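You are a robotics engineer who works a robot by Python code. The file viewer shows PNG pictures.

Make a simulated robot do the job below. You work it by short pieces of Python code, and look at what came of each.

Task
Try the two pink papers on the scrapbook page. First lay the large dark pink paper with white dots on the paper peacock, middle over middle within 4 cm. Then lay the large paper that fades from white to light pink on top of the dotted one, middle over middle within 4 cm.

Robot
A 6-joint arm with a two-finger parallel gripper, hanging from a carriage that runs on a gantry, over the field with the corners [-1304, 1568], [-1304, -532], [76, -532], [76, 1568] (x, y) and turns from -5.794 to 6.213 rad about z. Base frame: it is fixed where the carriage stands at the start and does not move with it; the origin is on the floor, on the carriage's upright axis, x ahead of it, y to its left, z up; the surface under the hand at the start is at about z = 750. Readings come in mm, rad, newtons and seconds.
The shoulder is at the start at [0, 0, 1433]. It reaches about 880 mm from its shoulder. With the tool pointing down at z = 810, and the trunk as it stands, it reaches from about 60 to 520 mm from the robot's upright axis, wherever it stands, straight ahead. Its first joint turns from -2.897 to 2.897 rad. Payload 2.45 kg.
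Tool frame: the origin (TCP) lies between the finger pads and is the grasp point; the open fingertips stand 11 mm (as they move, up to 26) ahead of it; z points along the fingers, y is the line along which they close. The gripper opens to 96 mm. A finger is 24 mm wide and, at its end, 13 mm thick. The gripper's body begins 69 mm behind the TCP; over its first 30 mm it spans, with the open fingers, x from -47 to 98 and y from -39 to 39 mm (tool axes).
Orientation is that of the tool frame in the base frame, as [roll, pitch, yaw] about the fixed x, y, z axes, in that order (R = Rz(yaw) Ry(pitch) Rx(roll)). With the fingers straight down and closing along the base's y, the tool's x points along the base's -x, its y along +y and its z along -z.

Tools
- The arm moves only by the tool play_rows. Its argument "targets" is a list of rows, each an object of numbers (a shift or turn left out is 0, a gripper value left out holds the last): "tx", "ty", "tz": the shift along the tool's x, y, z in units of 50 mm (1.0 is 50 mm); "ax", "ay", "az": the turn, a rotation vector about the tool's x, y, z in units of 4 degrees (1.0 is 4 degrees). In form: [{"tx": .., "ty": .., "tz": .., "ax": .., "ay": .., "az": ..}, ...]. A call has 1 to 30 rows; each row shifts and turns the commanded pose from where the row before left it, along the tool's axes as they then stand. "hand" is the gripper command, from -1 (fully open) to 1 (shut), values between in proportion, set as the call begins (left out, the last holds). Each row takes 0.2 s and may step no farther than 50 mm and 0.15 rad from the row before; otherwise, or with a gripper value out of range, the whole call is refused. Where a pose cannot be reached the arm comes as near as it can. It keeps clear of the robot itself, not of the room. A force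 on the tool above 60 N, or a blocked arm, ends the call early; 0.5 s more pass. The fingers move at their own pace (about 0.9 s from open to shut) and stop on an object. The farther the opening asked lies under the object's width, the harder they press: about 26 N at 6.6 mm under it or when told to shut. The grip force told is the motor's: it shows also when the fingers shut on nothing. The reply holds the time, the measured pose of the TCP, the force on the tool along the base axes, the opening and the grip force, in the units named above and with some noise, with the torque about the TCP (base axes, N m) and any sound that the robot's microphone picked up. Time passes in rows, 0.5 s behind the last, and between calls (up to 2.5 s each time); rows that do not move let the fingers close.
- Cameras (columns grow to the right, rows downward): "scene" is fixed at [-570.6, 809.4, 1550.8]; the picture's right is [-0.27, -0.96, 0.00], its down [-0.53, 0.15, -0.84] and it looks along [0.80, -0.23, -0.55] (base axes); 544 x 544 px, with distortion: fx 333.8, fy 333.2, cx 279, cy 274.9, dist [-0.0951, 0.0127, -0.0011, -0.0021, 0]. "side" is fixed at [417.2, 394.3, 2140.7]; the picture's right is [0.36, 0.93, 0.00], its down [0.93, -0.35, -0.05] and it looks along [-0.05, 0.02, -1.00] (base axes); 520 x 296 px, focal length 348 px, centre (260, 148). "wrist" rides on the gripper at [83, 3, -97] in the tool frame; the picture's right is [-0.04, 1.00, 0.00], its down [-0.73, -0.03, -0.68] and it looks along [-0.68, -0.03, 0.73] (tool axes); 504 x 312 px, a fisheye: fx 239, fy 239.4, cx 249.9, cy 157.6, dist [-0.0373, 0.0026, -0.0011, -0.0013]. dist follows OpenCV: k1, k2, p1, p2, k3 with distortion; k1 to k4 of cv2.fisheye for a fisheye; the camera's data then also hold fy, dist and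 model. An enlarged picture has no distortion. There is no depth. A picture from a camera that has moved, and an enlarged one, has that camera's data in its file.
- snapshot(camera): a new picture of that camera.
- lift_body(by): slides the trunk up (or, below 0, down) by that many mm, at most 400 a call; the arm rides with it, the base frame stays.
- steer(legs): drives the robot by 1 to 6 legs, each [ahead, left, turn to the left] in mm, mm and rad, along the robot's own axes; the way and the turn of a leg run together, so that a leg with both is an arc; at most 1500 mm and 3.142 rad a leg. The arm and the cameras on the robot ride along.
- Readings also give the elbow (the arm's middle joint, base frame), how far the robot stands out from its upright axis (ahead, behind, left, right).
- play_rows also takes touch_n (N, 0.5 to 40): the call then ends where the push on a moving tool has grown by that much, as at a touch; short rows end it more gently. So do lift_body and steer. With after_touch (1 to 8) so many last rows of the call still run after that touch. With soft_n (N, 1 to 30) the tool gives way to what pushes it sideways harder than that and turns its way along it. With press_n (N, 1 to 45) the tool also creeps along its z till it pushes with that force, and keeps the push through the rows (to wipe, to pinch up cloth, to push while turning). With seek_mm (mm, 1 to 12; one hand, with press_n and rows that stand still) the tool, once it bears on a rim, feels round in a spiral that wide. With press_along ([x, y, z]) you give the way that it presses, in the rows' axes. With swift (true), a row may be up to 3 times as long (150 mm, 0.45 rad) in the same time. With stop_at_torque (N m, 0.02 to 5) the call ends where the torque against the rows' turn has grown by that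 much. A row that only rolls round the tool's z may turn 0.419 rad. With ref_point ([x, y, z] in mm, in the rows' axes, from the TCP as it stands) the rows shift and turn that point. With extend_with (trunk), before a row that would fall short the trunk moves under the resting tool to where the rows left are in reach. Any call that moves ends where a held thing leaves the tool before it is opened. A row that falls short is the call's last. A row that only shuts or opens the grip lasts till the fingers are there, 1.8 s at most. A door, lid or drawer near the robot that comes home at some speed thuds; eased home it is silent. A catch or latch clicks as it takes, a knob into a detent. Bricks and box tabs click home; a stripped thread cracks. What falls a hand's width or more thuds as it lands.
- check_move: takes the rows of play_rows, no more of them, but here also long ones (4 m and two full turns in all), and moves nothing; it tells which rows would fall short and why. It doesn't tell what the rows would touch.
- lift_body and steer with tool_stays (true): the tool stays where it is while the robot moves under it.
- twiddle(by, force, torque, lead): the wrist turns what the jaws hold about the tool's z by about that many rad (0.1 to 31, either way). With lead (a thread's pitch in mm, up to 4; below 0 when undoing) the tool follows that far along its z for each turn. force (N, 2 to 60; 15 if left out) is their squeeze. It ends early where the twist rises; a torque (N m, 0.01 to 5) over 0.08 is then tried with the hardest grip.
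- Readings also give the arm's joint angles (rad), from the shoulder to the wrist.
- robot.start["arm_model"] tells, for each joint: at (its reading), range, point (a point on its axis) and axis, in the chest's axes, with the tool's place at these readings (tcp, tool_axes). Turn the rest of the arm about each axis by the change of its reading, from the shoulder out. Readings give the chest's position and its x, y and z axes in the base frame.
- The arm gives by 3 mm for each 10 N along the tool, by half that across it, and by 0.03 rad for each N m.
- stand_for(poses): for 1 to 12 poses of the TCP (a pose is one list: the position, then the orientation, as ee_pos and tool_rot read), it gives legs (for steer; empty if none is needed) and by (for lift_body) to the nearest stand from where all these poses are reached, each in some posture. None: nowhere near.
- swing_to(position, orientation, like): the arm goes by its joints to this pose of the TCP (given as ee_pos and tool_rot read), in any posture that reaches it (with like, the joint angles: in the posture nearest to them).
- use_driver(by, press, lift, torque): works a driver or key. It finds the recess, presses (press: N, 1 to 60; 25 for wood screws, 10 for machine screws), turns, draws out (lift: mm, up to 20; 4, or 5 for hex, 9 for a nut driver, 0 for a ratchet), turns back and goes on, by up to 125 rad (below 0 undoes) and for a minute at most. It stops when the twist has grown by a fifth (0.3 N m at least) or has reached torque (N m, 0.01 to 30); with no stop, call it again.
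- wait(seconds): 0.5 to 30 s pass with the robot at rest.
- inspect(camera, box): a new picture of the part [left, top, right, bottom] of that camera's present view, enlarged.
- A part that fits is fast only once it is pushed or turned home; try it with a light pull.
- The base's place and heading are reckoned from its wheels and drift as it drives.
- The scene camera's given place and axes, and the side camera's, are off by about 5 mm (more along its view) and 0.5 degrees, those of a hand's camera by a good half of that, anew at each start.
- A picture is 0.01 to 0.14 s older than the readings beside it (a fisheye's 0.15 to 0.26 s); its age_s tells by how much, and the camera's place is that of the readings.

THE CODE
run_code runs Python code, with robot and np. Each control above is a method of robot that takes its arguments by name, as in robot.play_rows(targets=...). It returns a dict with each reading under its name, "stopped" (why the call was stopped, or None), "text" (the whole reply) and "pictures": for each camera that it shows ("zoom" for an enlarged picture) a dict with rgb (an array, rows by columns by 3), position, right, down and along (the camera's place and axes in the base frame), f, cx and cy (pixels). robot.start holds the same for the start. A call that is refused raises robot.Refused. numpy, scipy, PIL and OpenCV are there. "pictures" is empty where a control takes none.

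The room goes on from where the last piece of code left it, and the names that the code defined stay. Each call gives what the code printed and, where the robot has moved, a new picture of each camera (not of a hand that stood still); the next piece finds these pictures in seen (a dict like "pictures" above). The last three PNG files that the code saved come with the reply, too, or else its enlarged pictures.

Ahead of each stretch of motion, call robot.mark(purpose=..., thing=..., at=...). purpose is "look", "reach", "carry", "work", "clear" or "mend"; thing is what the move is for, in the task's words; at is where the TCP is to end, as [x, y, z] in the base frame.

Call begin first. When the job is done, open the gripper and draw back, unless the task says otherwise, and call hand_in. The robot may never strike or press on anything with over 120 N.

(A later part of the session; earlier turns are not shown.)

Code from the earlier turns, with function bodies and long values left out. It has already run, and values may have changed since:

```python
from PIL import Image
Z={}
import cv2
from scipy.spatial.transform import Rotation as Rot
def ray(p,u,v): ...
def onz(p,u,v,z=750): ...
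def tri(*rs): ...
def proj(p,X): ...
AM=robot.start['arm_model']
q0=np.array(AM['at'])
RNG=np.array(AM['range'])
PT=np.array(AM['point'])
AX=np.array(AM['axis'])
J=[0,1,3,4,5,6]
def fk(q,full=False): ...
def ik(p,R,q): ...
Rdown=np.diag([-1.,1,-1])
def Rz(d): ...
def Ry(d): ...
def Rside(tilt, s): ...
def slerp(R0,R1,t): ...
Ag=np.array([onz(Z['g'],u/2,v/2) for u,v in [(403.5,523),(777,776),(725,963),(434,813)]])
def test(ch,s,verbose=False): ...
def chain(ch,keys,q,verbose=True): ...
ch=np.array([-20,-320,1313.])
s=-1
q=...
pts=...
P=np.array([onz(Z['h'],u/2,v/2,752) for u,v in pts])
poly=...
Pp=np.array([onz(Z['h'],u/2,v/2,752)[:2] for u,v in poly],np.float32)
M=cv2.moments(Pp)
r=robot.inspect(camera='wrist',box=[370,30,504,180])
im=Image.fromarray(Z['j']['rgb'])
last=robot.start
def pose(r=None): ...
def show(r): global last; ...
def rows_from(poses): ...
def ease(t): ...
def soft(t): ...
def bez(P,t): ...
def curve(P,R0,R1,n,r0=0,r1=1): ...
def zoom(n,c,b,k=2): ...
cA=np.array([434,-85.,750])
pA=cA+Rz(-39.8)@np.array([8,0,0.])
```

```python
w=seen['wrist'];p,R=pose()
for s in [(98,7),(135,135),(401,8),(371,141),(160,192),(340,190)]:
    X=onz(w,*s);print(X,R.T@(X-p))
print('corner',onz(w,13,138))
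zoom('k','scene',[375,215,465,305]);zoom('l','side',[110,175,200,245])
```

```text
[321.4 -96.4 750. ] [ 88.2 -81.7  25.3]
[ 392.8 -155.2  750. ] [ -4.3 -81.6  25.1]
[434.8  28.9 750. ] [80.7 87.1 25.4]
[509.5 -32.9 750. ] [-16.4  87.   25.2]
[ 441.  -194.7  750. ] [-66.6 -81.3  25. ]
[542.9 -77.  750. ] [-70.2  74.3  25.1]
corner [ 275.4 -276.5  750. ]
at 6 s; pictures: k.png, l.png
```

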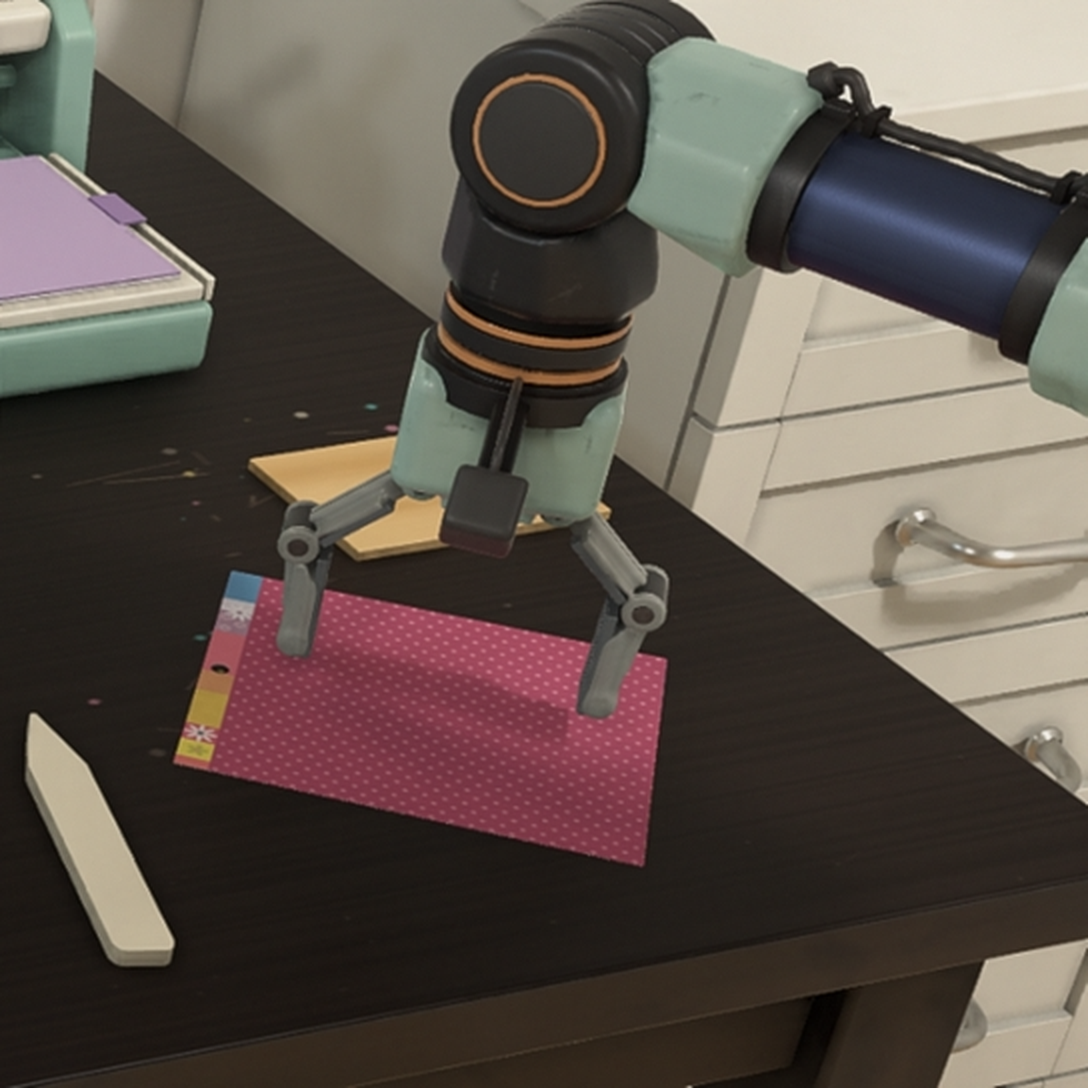

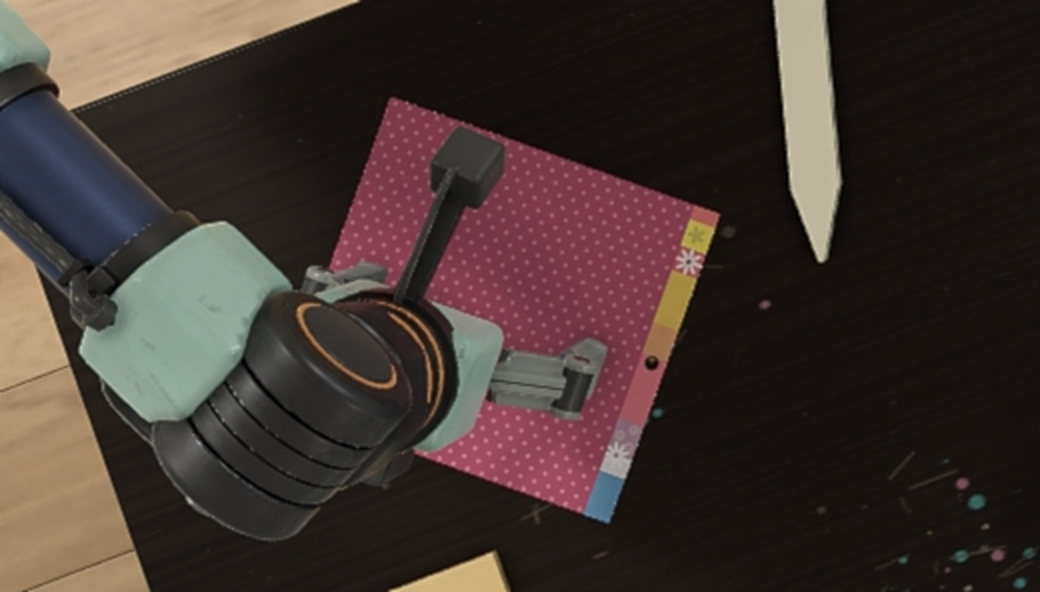

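```python
r=show(robot.play_rows(targets=[{'tz':0.08}]*2+[{'tz':0.03}]*9,touch_n=3.5))
print(r['text'])
```

```text
{'stopped': "stopped in row 8: the force on the tool changed by as much as was asked; the commanded pose now lies on the row's line, as far along as the tool got", 'time': 8.3, 'ee_pos': [440.5, -90.7, 761.5], 'tool_rot': [3.141, -0.002, 2.451], 'contact_force': [0.1, -0.1, 0.0], 'ft_torque': [-0.01, 0.04, -0.01], 'width': 96.1, 'grasp_force': 0.8, 'joint angles': [-0.461, 0.513, 0.0, 1.051, 0.002, -1.564, 1.155], 'robot x, y, heading': [-13.0, -319.3, 0.006], 'chest position': [-14.7, -317.6, 1313.4]}
time: 8.3
ee_pos: [440.5, -90.7, 761.5]
tool_rot: [3.141, -0.002, 2.451]
contact_force: [0.1, -0.1, 0.0]
ft_torque: [-0.01, 0.04, -0.01]
width: 96.1
grasp_force: 0.8
joint angles: [-0.461, 0.513, 0.0, 1.051, 0.002, -1.564, 1.155]
elbow: [169.6, -225.4, 1021.6]
joints allow a turn about the tool's z of: [1.745, -4.014]
trunk travel left (down, up): [-347.0, 255.0]
robot x, y, heading: [-13.0, -319.3, 0.006]
stands out: [506.0, 94.0, 307.0, 94.0]
chest position: [-14.7, -317.6, 1313.4]
chest axes: [[1.0, 0.0043, 0.0], [-0.0043, 1.0, 0.0], [0.0, 0.0, 1.0]]
stopped in row 8: the force on the tool changed by as much as was asked; the commanded pose now lies on the row's line, as far along as the tool got
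at 8 s; pictures: scene, wrist, side
```

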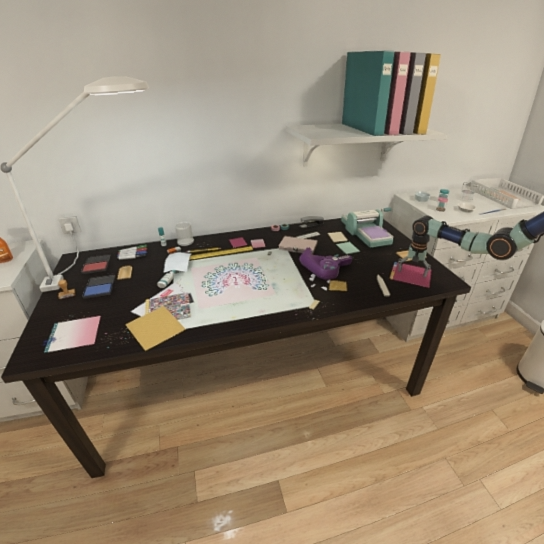

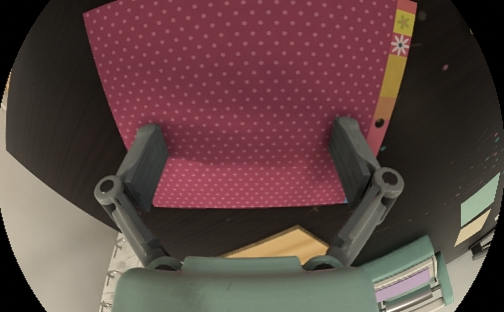

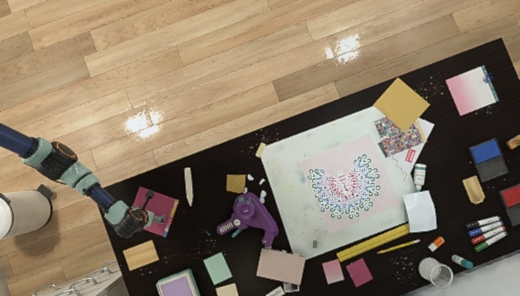

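```python
w=seen['wrist'];p,R=pose()
for s in [(83,14),(417,2),(153,206),(345,203)]:
    X=onz(w,*s,752.5);print(X,R.T@(X-p))
goal=np.array([319,-88,p[2]])
robot.mark(purpose='work',thing='large dark pink paper with white dots',at=goal.tolist())
R0=Rz(np.degrees(last['tool_rot'][2])-180)@Rdown
rows=[{}]*3+rows_from(curve([p,goal],R0,Rdown,16,0,0.8))
r=show(robot.play_rows(targets=rows,press_n=6))
print(r['text'])
```

```text
[323.3 -96.3 752.5] [ 86.8 -78.9   9.1]
[429.4  32.1 752.5] [86.7 87.6  9.2]
[ 439.1 -194.8  752.5] [-65.3 -81.2   8.8]
[540.3 -75.4 752.5] [-67.2  75.4   8.9]
{'stopped': None, 'time': 12.6, 'ee_pos': [321.0, -86.2, 760.7], 'tool_rot': [3.14, 0.005, 3.138], 'contact_force': [1.6, -0.6, 6.8], 'ft_torque': [-0.04, 0.03, 0.01], 'width': 96.1, 'grasp_force': 0.5, 'joint angles': [-0.602, 0.182, 0.0, 1.545, 0.0, -1.724, 0.611], 'robot x, y, heading': [-13.0, -319.3, 0.006], 'chest position': [-14.3, -317.4, 1313.4]}
time: 12.6
ee_pos: [321.0, -86.2, 760.7]
tool_rot: [3.14, 0.005, 3.138]
contact_force: [1.6, -0.6, 6.8]
ft_torque: [-0.04, 0.03, 0.01]
width: 96.1
grasp_force: 0.5
joint angles: [-0.602, 0.182, 0.0, 1.545, 0.0, -1.724, 0.611]
elbow: [66.7, -262.8, 969.7]
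joints allow a turn about the tool's z of: [2.269, -3.491]
trunk travel left (down, up): [-347.0, 255.0]
robot x, y, heading: [-13.0, -319.3, 0.006]
stands out: [388.0, 95.0, 300.0, 96.0]
chest position: [-14.3, -317.4, 1313.4]
chest axes: [[1.0, 0.0043, 0.0005], [-0.0043, 1.0, 0.0001], [-0.0005, -0.0001, 1.0]]
at 13 s; pictures: scene, wrist, side
```

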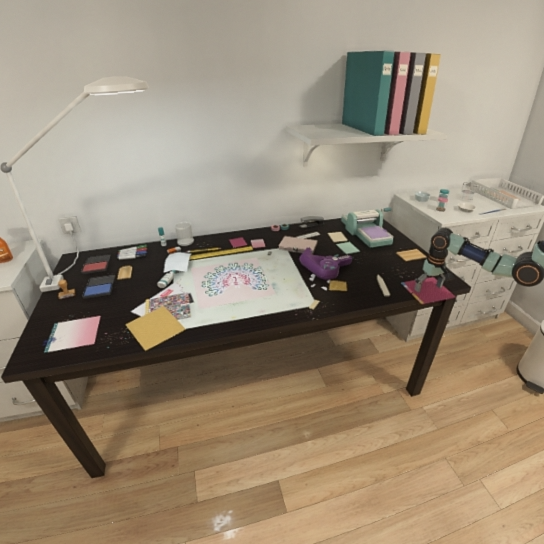

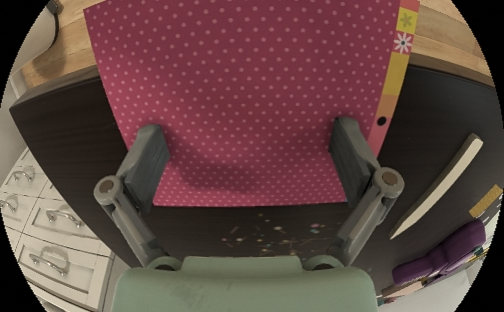

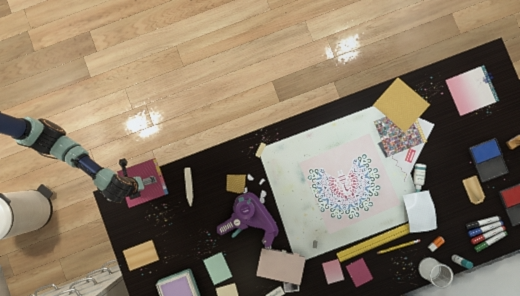

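```python
w=seen['wrist'];p,R=pose()
for s in [(83,9),(419,0),(153,205),(345,201),(99,76),(409,64),(9,107),(490,84)]:
    X=onz(w,*s,752.5);print(s,X,R.T@(X-p))
zoom('k','scene',[390,245,470,325]);zoom('l','side',[100,150,190,220])
```

```text
(83, 9) [ 231.6 -164.2  752.5] [ 89.2 -78.3   7.6]
(419, 0) [233.4   4.  752.5] [88.  89.9  7.9]
(153, 205) [ 386.6 -167.6  752.5] [-65.9 -81.2   8.4]
(345, 201) [388.1 -10.4 752.5] [-66.8  76.    8.7]
(99, 76) [ 272.1 -165.1  752.5] [ 48.6 -79.1   7.8]
(409, 64) [271.5   4.3 752.5] [49.9 90.3  8.1]
(9, 107) [ 271.9 -278.2  752.5] [  48.5 -192.2    7.7]
(490, 84) [269.8  98.3 752.5] [ 51.9 184.3   8.2]
at 13 s; pictures: k.png, l.png
```

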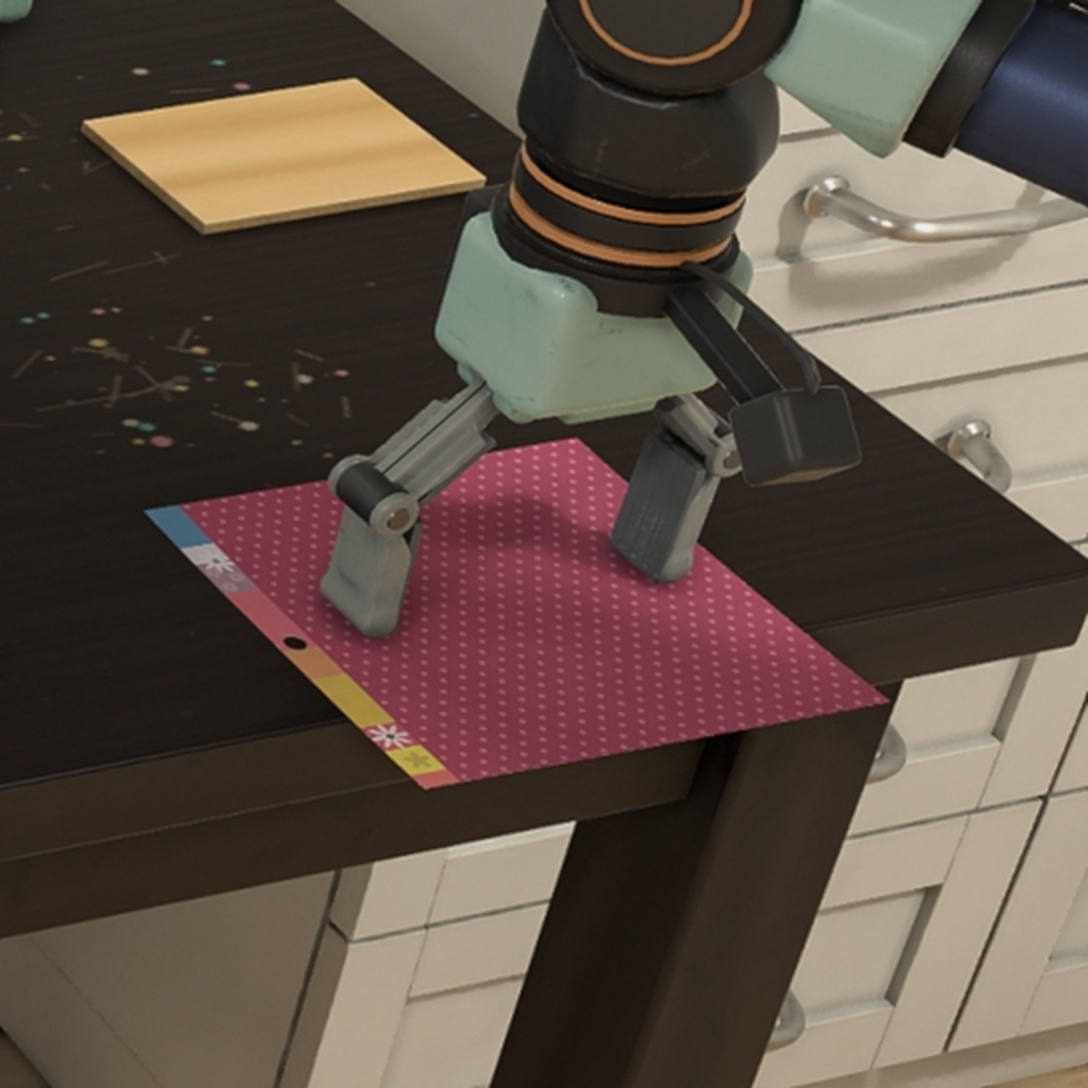

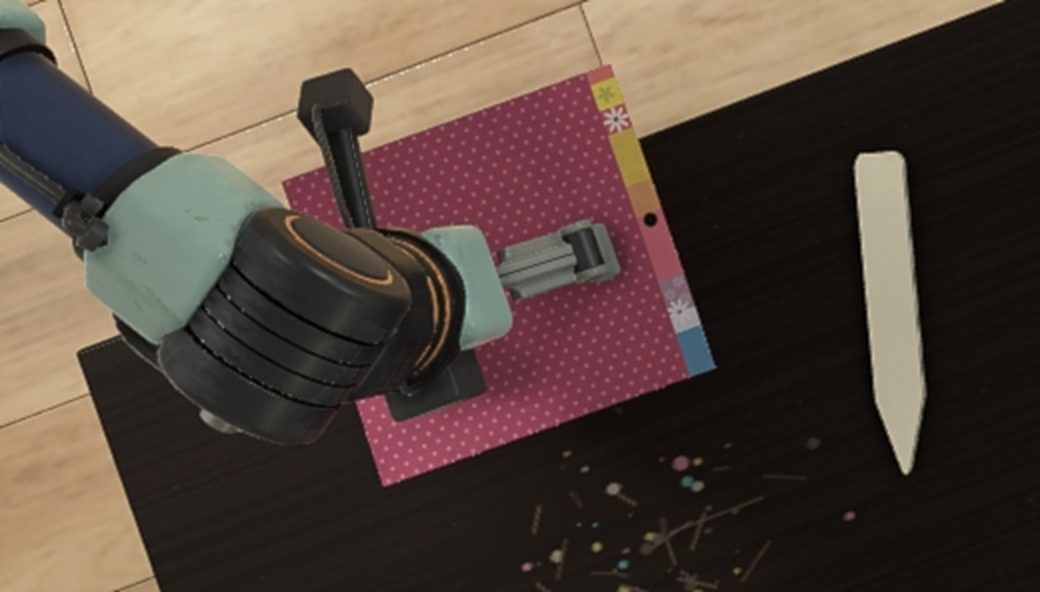

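```python
def hand_pts(wd=96):
    tip=11+15*np.sqrt(max(0,1-(wd/96)**2));h=wd/2
    P=[(x,s*y,z) for x in(-13,0,13) for s in(-1,1) for y,z in((h,tip),(h+13,tip),(h,tip-20),(h,tip-40),(h+24,tip-35),(h+24,tip-50))]
    P+=[(x,y,z) for x in(-47,0,47) for y in(-39,39) for z in(-69,-100,-150)]+[(100,y,z) for y in(-20,25) for z in(-69,-120)]
    return np.array(P,float)
def boxd(X,lo,hi):return np.linalg.norm(np.maximum(0,np.maximum(np.array(lo)-X,X-np.array(hi))),axis=1).min()
def audit(poses,yc,x0=231,wd=96):
    q=np.array(last['joint angles'],float);ch=np.array(last['chest position']);H=hand_pts(wd)
    for i,(p,R) in enumerate(poses):
        qn,e=ik(p-ch,R,q);X=p+H@R.T
        print(i,p,'paper %.0f table %.0f margin %.2f dq %.2f'%(boxd(X,[x0,yc-85,748],[x0+156,yc+85,750]),boxd(X,[271,-280,640],[1100,1500,750]),np.minimum(qn-RNG[:,0],RNG[:,1]-qn)[J].min(),np.abs(qn-q).max()),'' if e<1e-3 else 'X');q=qn
p,R=pose()
yc=-82
sw=curve([p,p+[0,0,75],[175,yc,850],[155,yc,750],[212,yc,750]],R,Rside(0,-1),26,0.06,0.84)
audit(sw,yc)
rows=rows_from(sw)
print(max(np.linalg.norm([r['ax'],r['ay'],r['az']]) for r in rows)*np.radians(4),max(np.linalg.norm([r['tx'],r['ty'],r['tz']]) for r in rows)*50)
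print(robot.check_move(targets=rows)['text'])
```

```text
0 [321.  -86.2 760.7] paper 0 table 0 margin 0.29 dq 0.00 
1 [320.8 -86.2 765.5] paper 4 table 4 margin 0.27 dq 0.02 
2 [319.8 -86.2 771.5] paper 10 table 10 margin 0.25 dq 0.02 
3 [317.7 -86.1 778.4] paper 14 table 14 margin 0.24 dq 0.04 
4 [314.  -86.  785.8] paper 19 table 19 margin 0.22 dq 0.06 
5 [308.5 -85.8 793.2] paper 22 table 22 margin 0.21 dq 0.07 
6 [301.  -85.6 800.1] paper 25 table 25 margin 0.20 dq 0.08 
7 [291.8 -85.4 806.2] paper 26 table 26 margin 0.20 dq 0.09 
8 [280.9 -85.1 811. ] paper 26 table 29 margin 0.20 dq 0.10 
9 [268.7 -84.7 814.3] paper 24 table 32 margin 0.21 dq 0.10 
10 [255.8 -84.4 815.9] paper 21 table 35 margin 0.22 dq 0.11 
11 [242.6 -84.  815.6] paper 20 table 41 margin 0.23 dq 0.10 
12 [229.8 -83.6 813.5] paper 19 table 49 margin 0.24 dq 0.10 
13 [217.9 -83.3 809.6] paper 20 table 57 margin 0.25 dq 0.09 
14 [207.5 -83.  804.3] paper 26 table 64 margin 0.26 dq 0.09 
15 [198.8 -82.7 797.8] paper 31 table 70 margin 0.27 dq 0.08 
16 [192.3 -82.5 790.6] paper 36 table 76 margin 0.28 dq 0.08 
17 [187.9 -82.4 783.2] paper 40 table 78 margin 0.29 dq 0.08 
18 [185.8 -82.2 775.8] paper 43 table 79 margin 0.31 dq 0.08 
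19 [185.7 -82.1 769.1] paper 46 table 78 margin 0.33 dq 0.08 
20 [187.4 -82.1 763.2] paper 47 table 75 margin 0.35 dq 0.07 
21 [190.5 -82.  758.4] paper 48 table 70 margin 0.37 dq 0.06 
22 [194.6 -82.  754.7] paper 48 table 65 margin 0.39 dq 0.04 
23 [199.3 -82.  752.3] paper 48 table 61 margin 0.41 dq 0.02 
24 [204.  -82.  750.8] paper 48 table 56 margin 0.43 dq 0.02 
25 [208.4 -82.  750.2] paper 47 table 52 margin 0.44 dq 0.02 
26 [212. -82. 750.] paper 47 table 48 margin 0.45 dq 0.02 
0.13672393088144988 13.16609238098367
every row is in reach
at 13 s; pictures: scene, wrist, side
```

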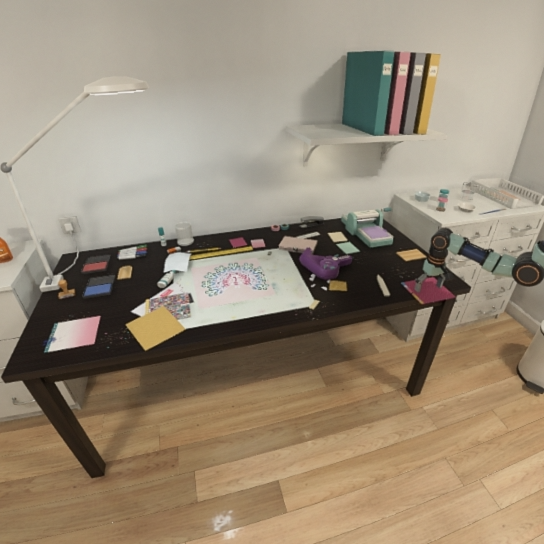

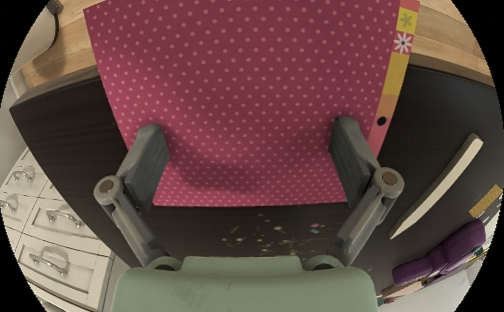

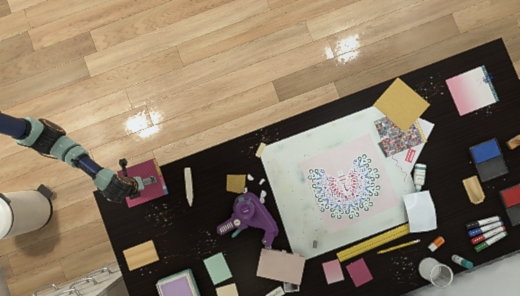

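```python
sw=curve([p,p+[0,0,80],[175,yc,850],[175,yc,755],[214,yc,750]],R,Rside(0,-1),25,0.07,0.9)
H=hand_pts()
print([round(boxd(a+H@b.T,[231,yc-85,748],[387,yc+85,750])) for a,b in sw])
robot.mark(purpose='reach',thing='large dark pink paper with white dots',at=[240,yc,750])
r=show(robot.play_rows(targets=rows_from(sw)))
print(np.round(pose()[1],3).tolist())
zoom('k','scene',[395,245,505,355]);zoom('l','side',[90,130,190,220]);zoom('m','wrist',[150,60,350,250])
```

```text
[0, 5, 11, 17, 22, 27, 30, 32, 31, 29, 26, 24, 22, 21, 25, 28, 31, 34, 38, 40, 43, 44, 45, 46, 46, 46]
{'stopped': None, 'time': 17.8, 'ee_pos': [211.7, -83.6, 749.5], 'tool_rot': [-1.581, -0.004, -1.568], 'contact_force': [0.0, 0.5, 0.0], 'ft_torque': [0.0, 0.03, 0.0], 'width': 96.1, 'grasp_force': 0.1, 'joint angles': [-1.548, -0.079, 0.0, 1.031, -1.574, -1.548, 0.614], 'robot x, y, heading': [-13.0, -319.3, 0.006], 'chest position': [-14.6, -317.5, 1313.4]}
[[0.003, -0.01, 1.0], [-1.0, -0.004, 0.003], [0.004, -1.0, -0.01]]
at 18 s; pictures: scene, wrist, side, k.png, l.png, m.png
```

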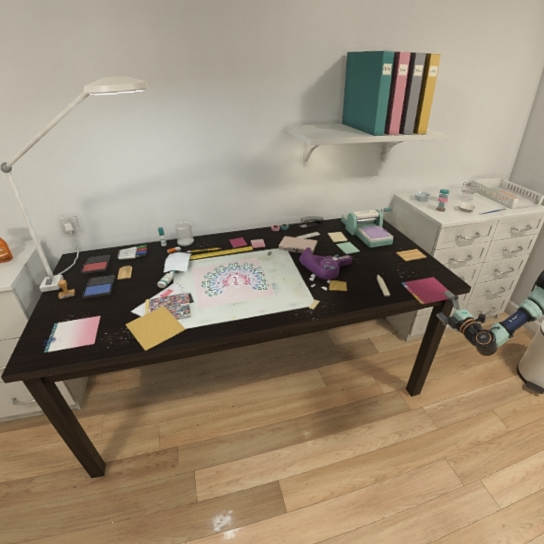

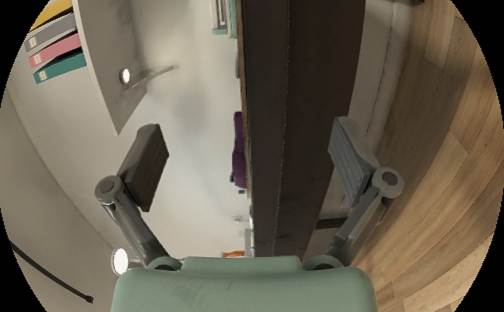

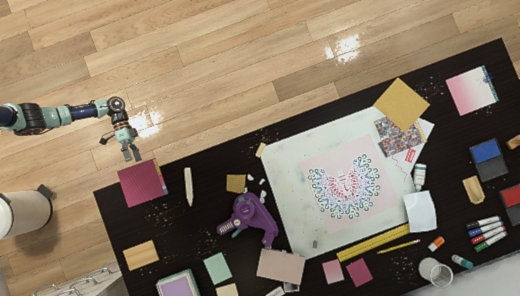

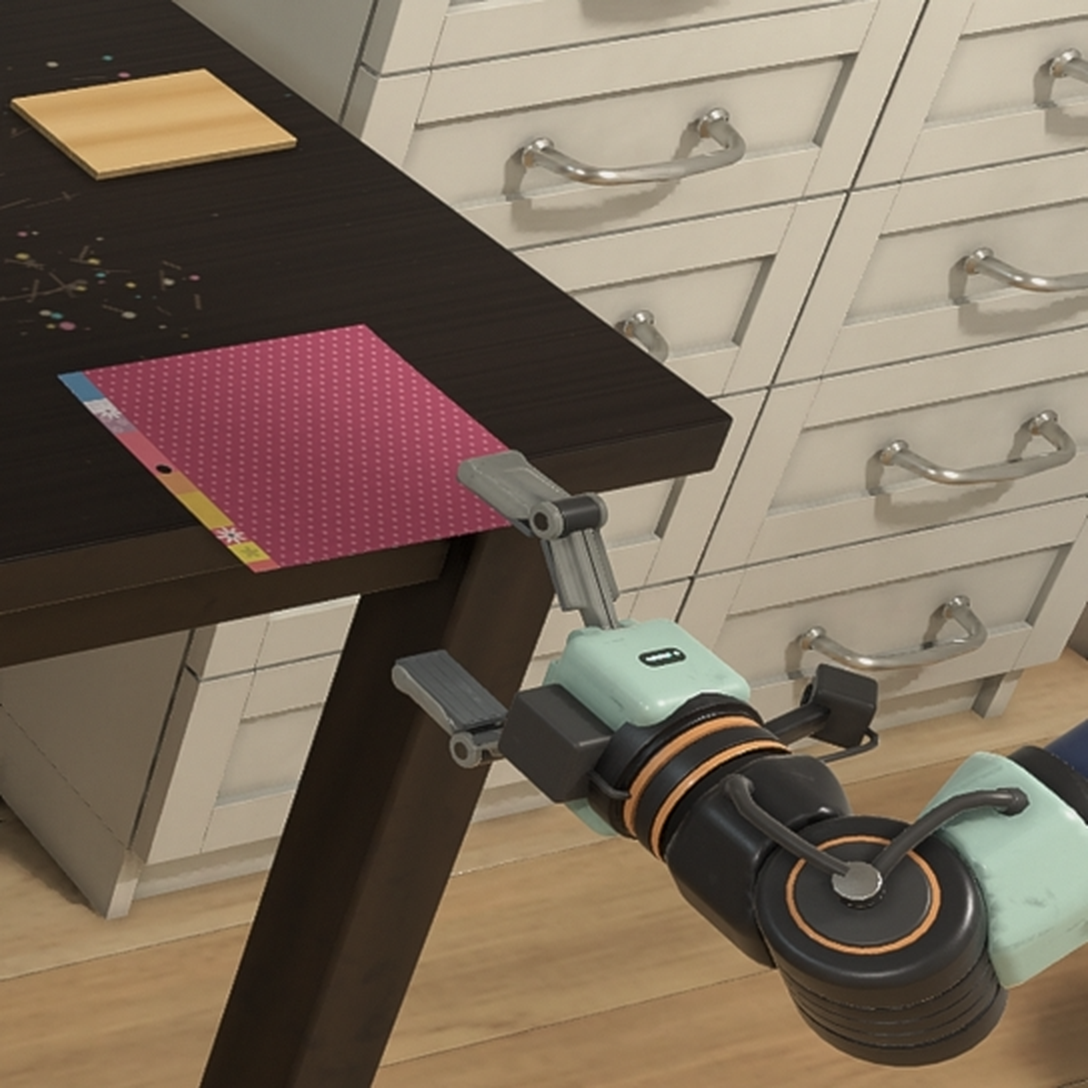

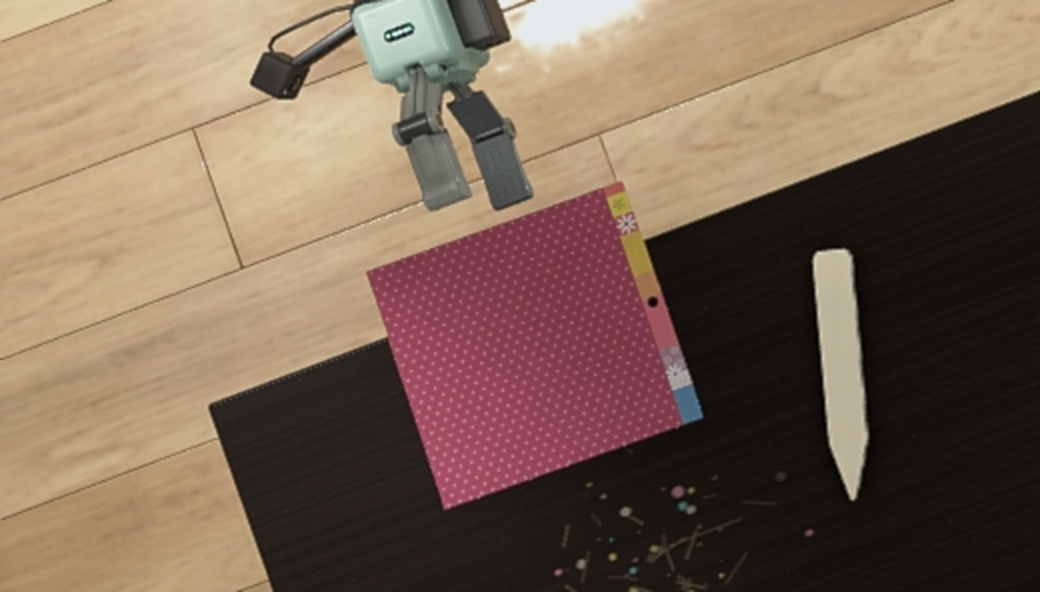

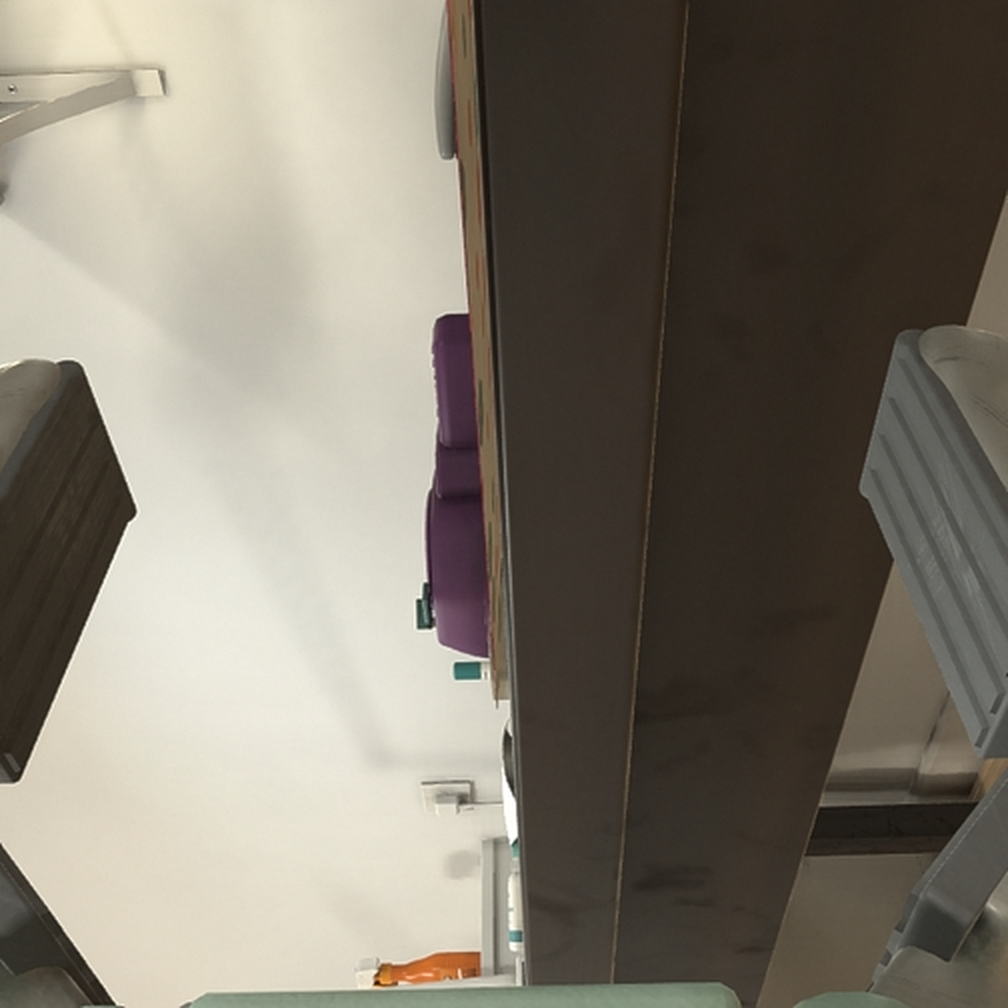

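```python
p,R=pose()
lo=onz(Z['l'],513/2,204/2,701.5);print('lower tip',lo,'true',p+R@[0,48,11])
offS=(p+R@[0,48,11])-lo;offS[2]=0;print('side offset',offS)
for s in [(366,271),(623,181),(703,418),(446,510),(388,338),(646,240)]:print(onz(Z['l'],s[0]/2,s[1]/2)+offS)
edge=min((onz(Z['l'],388/2,338/2)+offS)[0],275)
g=np.array([edge-26-6,-82,750.3]);print(g)
r=show(robot.play_rows(targets=rows_from(curve([p,g],R,Rside(0,-1),5)),hand=0.5))
zoom('l','side',[110,150,180,210]);zoom('m','wrist',[180,60,320,200])
```

```text
lower tip [221.7 -66.1 701.5] true [222.2 -83.8 701.4]
side offset [  0.5 -17.7   0. ]
[ 235.3 -165.2  750. ]
[239.4  -1.1 750. ]
[391.   -4.8 750. ]
[ 387.8 -168.4  750. ]
[ 278.1 -166.4  750. ]
[278.   -0.3 750. ]
[243.  -82.  750.3]
{'stopped': None, 'time': 19.3, 'ee_pos': [244.4, -81.0, 750.0], 'tool_rot': [-1.572, 0.002, -1.572], 'contact_force': [-0.8, -0.6, 0.4], 'ft_torque': [0.01, 0.0, 0.01], 'width': 24.5, 'grasp_force': 0.0, 'joint angles': [-1.415, -0.063, 0.0, 1.009, -1.66, -1.447, 0.632], 'robot x, y, heading': [-13.0, -319.3, 0.006], 'chest position': [-14.7, -317.5, 1313.4]}
at 19 s; pictures: scene, wrist, side, l.png, m.png
```

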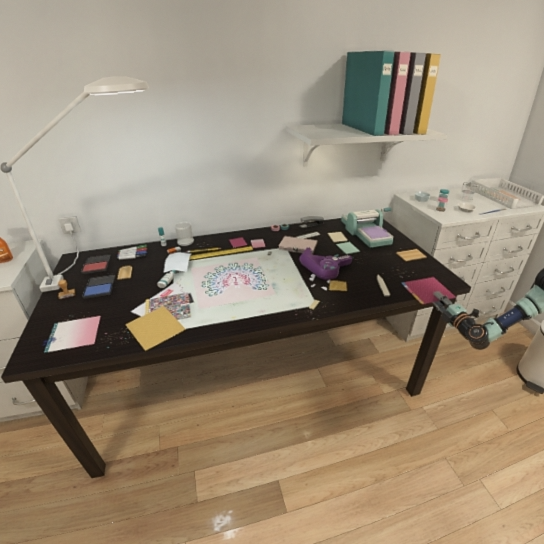

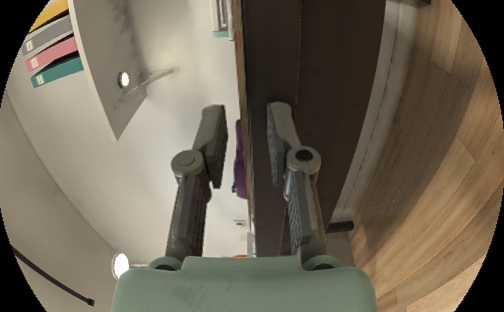

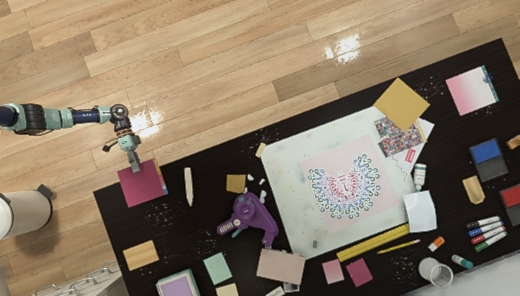

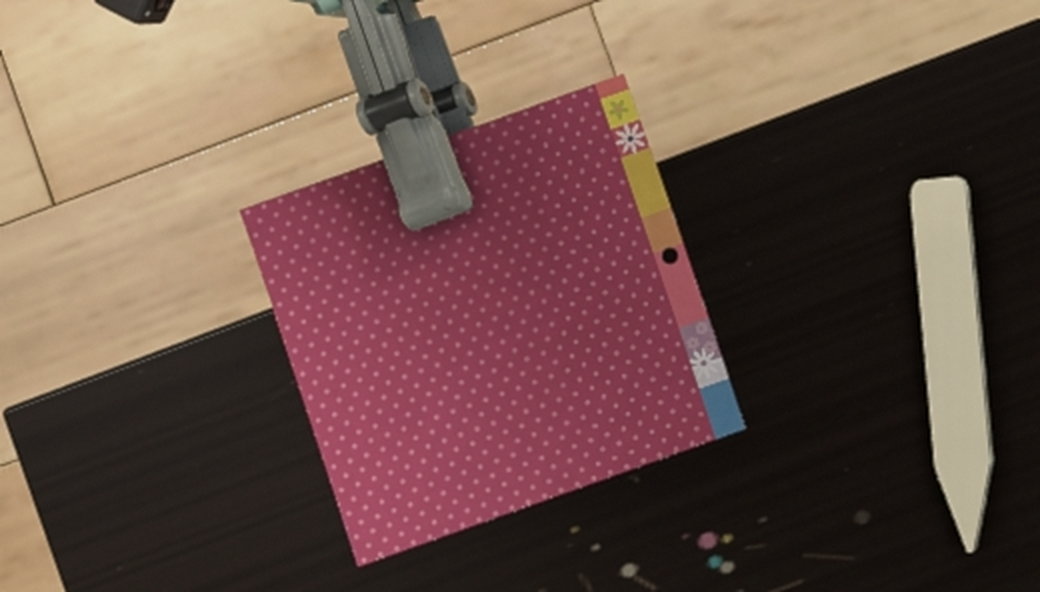

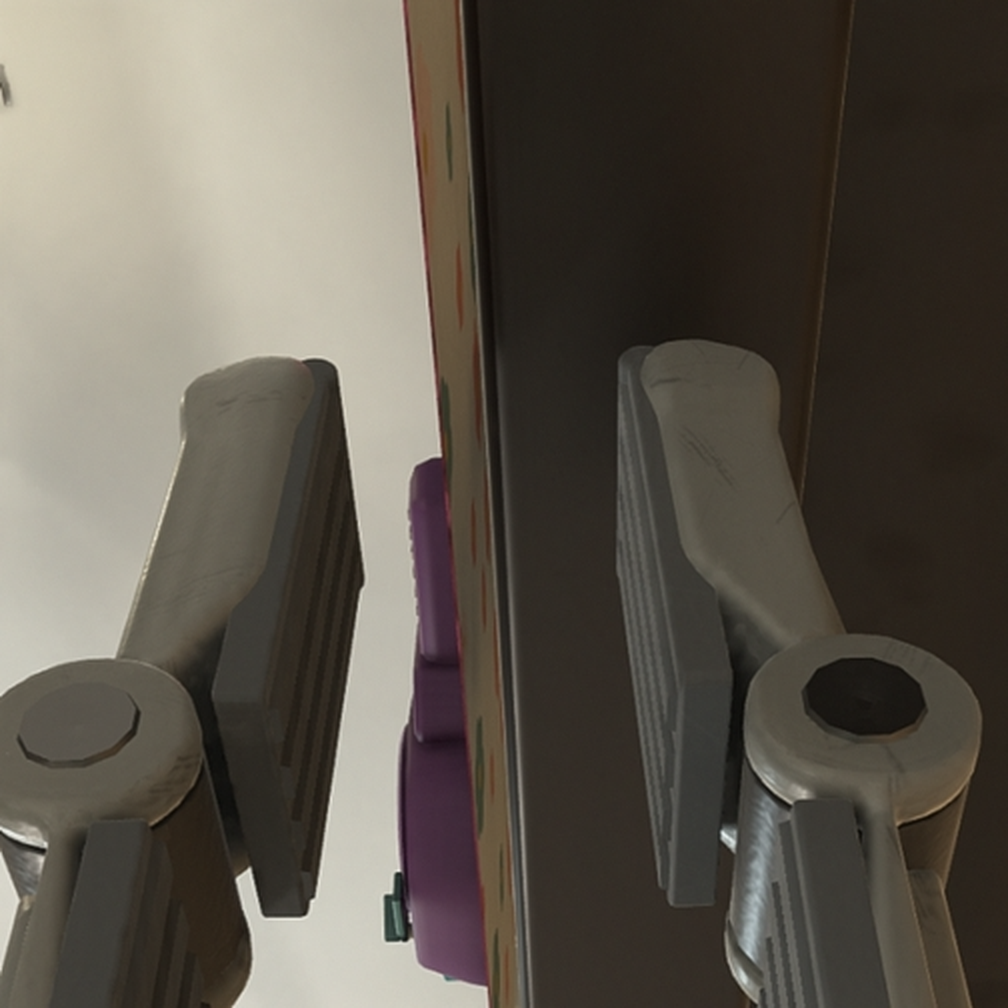

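```python
r=show(robot.play_rows(targets=[{}],hand=1))
p,R=pose()
robot.mark(purpose='carry',thing='large dark pink paper with white dots',at=[556,668,785])
r=show(robot.play_rows(targets=rows_from(curve([p,p+[0,0,60],p+[15,0,125]],R,R,8))))
zoom('k','scene',[395,215,505,325]);zoom('m','wrist',[130,0,370,220])
```

```text
{'stopped': None, 'time': 19.8, 'ee_pos': [243.1, -81.5, 749.3], 'tool_rot': [-1.564, 0.002, -1.571], 'contact_force': [-0.2, -0.2, 0.2], 'ft_torque': [0.0, -0.01, 0.02], 'width': 1.4, 'grasp_force': 24.2, 'joint angles': [-1.415, -0.061, 0.0, 0.998, -1.667, -1.454, 0.639], 'robot x, y, heading': [-13.0, -319.3, 0.006], 'chest position': [-14.7, -317.5, 1313.4]}
{'stopped': None, 'time': 21.8, 'ee_pos': [258.3, -82.4, 874.4], 'tool_rot': [-1.564, 0.0, -1.571], 'contact_force': [0.6, 0.5, -0.9], 'ft_torque': [-0.02, -0.01, -0.02], 'width': 1.4, 'grasp_force': 25.7, 'joint angles': [-1.351, -0.25, 0.0, 1.646, -1.614, -1.36, 0.178], 'robot x, y, heading': [-13.0, -319.3, 0.006], 'chest position': [-14.7, -317.6, 1313.4]}
at 22 s; pictures: scene, wrist, side, k.png, m.png
```

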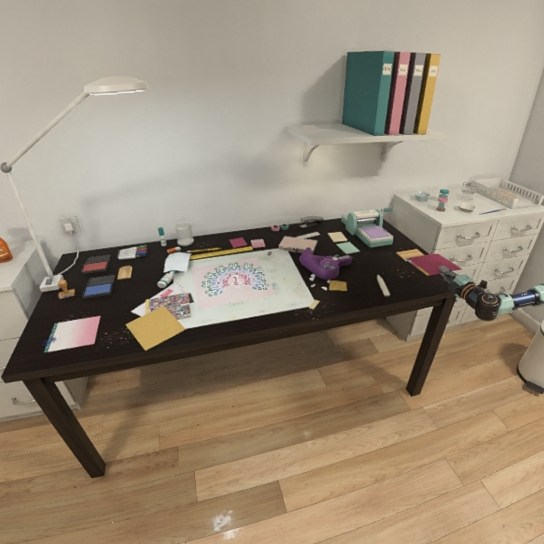

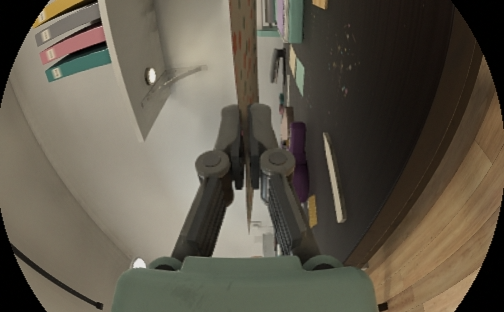

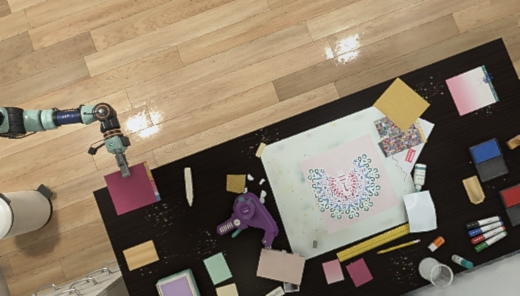

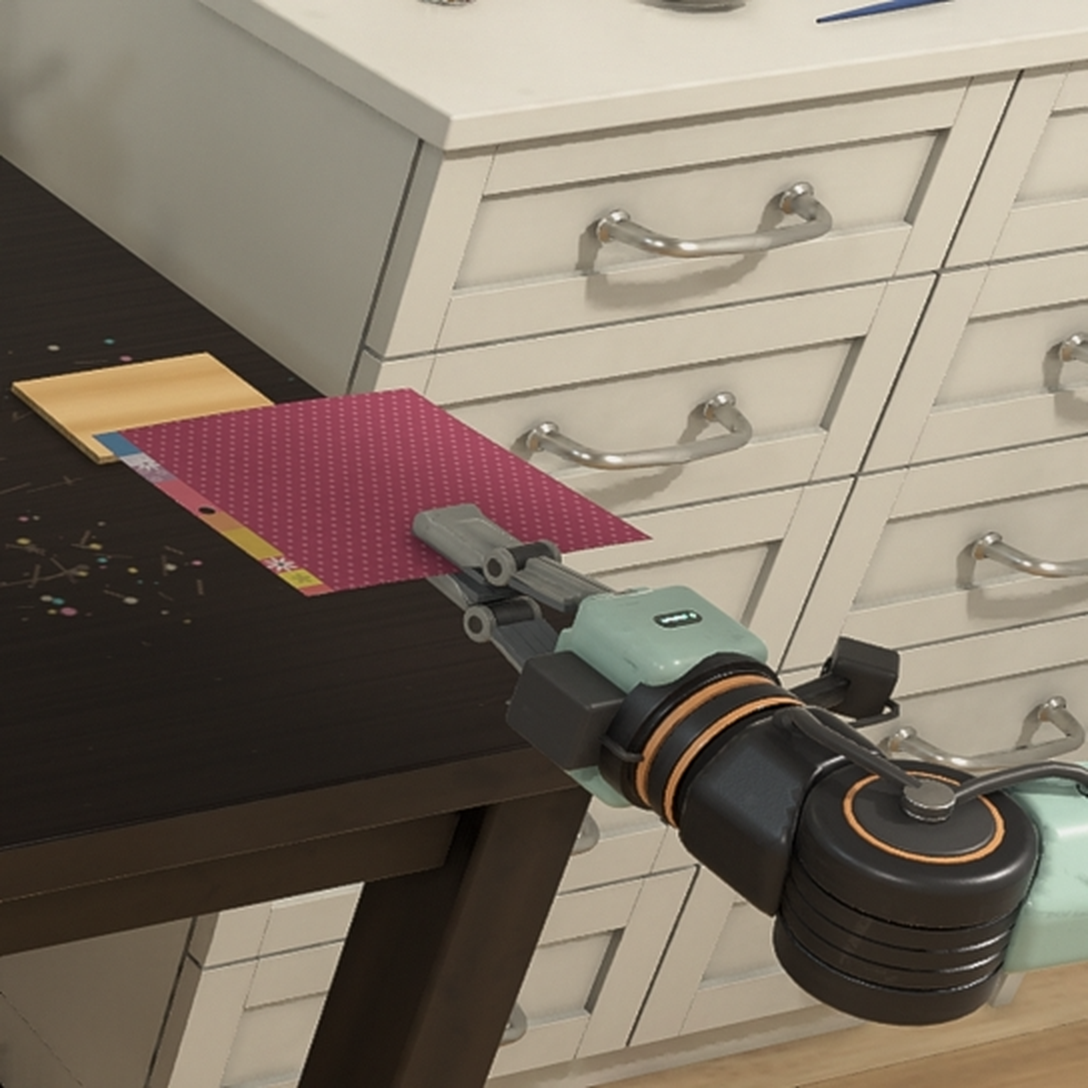

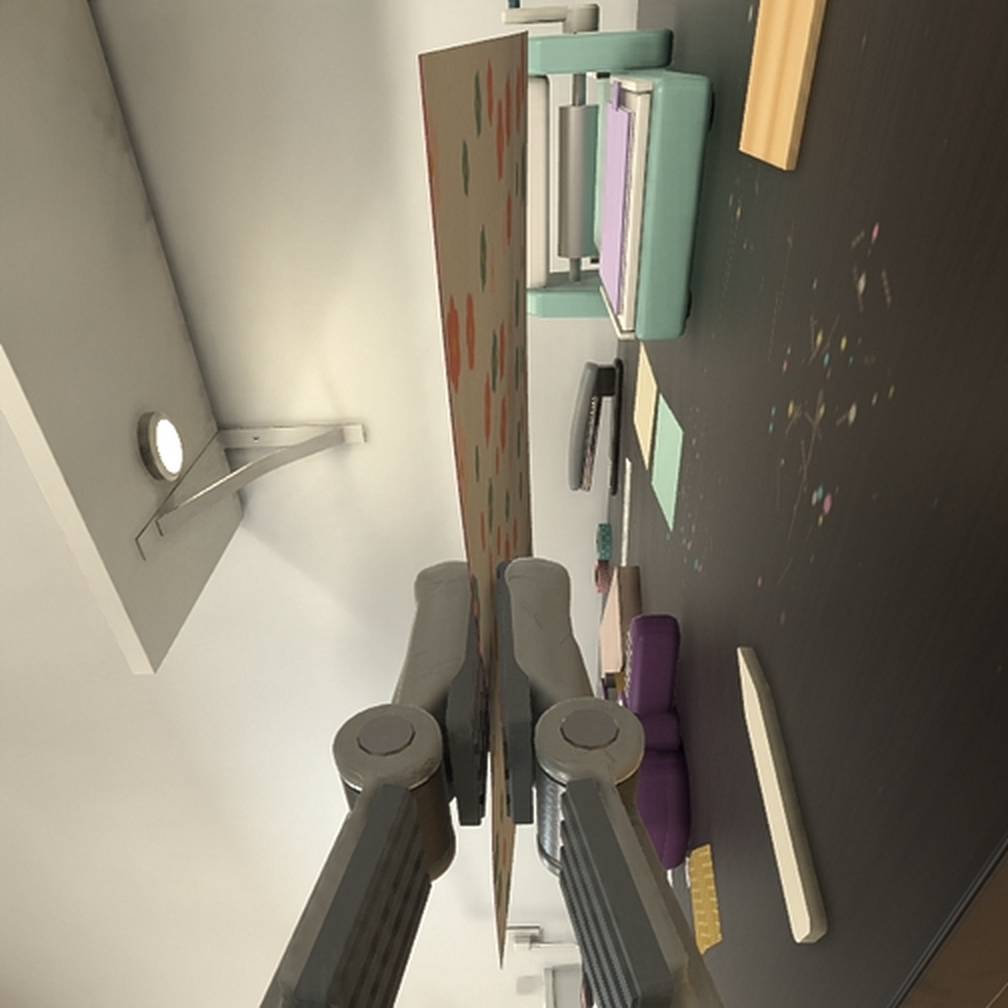

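```python
def ontool(pic,u,v,zt):
    p,R=pose();o,d=ray(pic,u,v);o=R.T@(o-p);d=R.T@d
    return o+d*(zt-o[2])/d[2]
print('far',ontool(Z['m'],527/2,32/2,146),ontool(Z['m'],532/2,550/2,146),'near',ontool(Z['m'],419/2,55/2,-8),ontool(Z['m'],501/2,968/2,-4))
show(robot.steer(legs=[[70,752,0]]))
if not last['stopped']:
    p,R=pose()
    Rp=Rside(24,-1)
    far=np.array([701,671,752.])
    tcp=far-Rp@np.array([2,5,146.]);print('tcp at touch',tcp)
    pre=tcp+[0,0,22]
    ps=curve([p,[pre[0]-60,pre[1],p[2]+10],pre],R,Rp,12,0.2,1)
    rows=rows_from(ps);t=robot.check_move(targets=rows)['text'];print(t)
    print([round((a+b@[0,5,146])[2]) for a,b in ps])
    if t.startswith('every row'):
        show(robot.play_rows(targets=rows))
        zoom('l','side',[280,120,410,250]);zoom('k','scene',[170,215,310,355]);zoom('m','wrist',[130,0,370,220])
```

```text
far [ 85.4   9.1 146. ] [-54.9   8.7 146. ] near [82.2 -4.6 -8. ] [-89.2  -4.   -4. ]
{'stopped': None, 'time': 26.1, 'ee_pos': [327.1, 673.5, 873.8], 'tool_rot': [-1.564, 0.0, -1.573], 'contact_force': [0.8, -0.1, -0.1], 'ft_torque': [-0.02, 0.04, -0.01], 'width': 1.4, 'grasp_force': 25.6, 'joint angles': [-1.349, -0.25, 0.0, 1.644, -1.616, -1.358, 0.182], 'robot x, y, heading': [55.7, 439.3, 0.006], 'chest position': [53.3, 437.6, 1312.8]}
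tcp at touch [569.7 673.  816. ]
every row is in reach
[870, 871, 871, 870, 864, 856, 845, 832, 818, 804, 791, 781, 774]
{'stopped': None, 'time': 28.9, 'ee_pos': [571.2, 673.0, 837.1], 'tool_rot': [-1.988, 0.0, -1.57], 'contact_force': [0.4, -0.1, 0.1], 'ft_torque': [0.01, 0.0, 0.02], 'width': 1.4, 'grasp_force': 26.2, 'joint angles': [-0.637, 0.148, 0.0, 1.405, -0.949, -0.737, -0.475], 'robot x, y, heading': [55.7, 439.7, 0.006], 'chest position': [53.5, 438.1, 1312.8]}
at 29 s; pictures: scene, wrist, side, l.png, k.png, m.png
```

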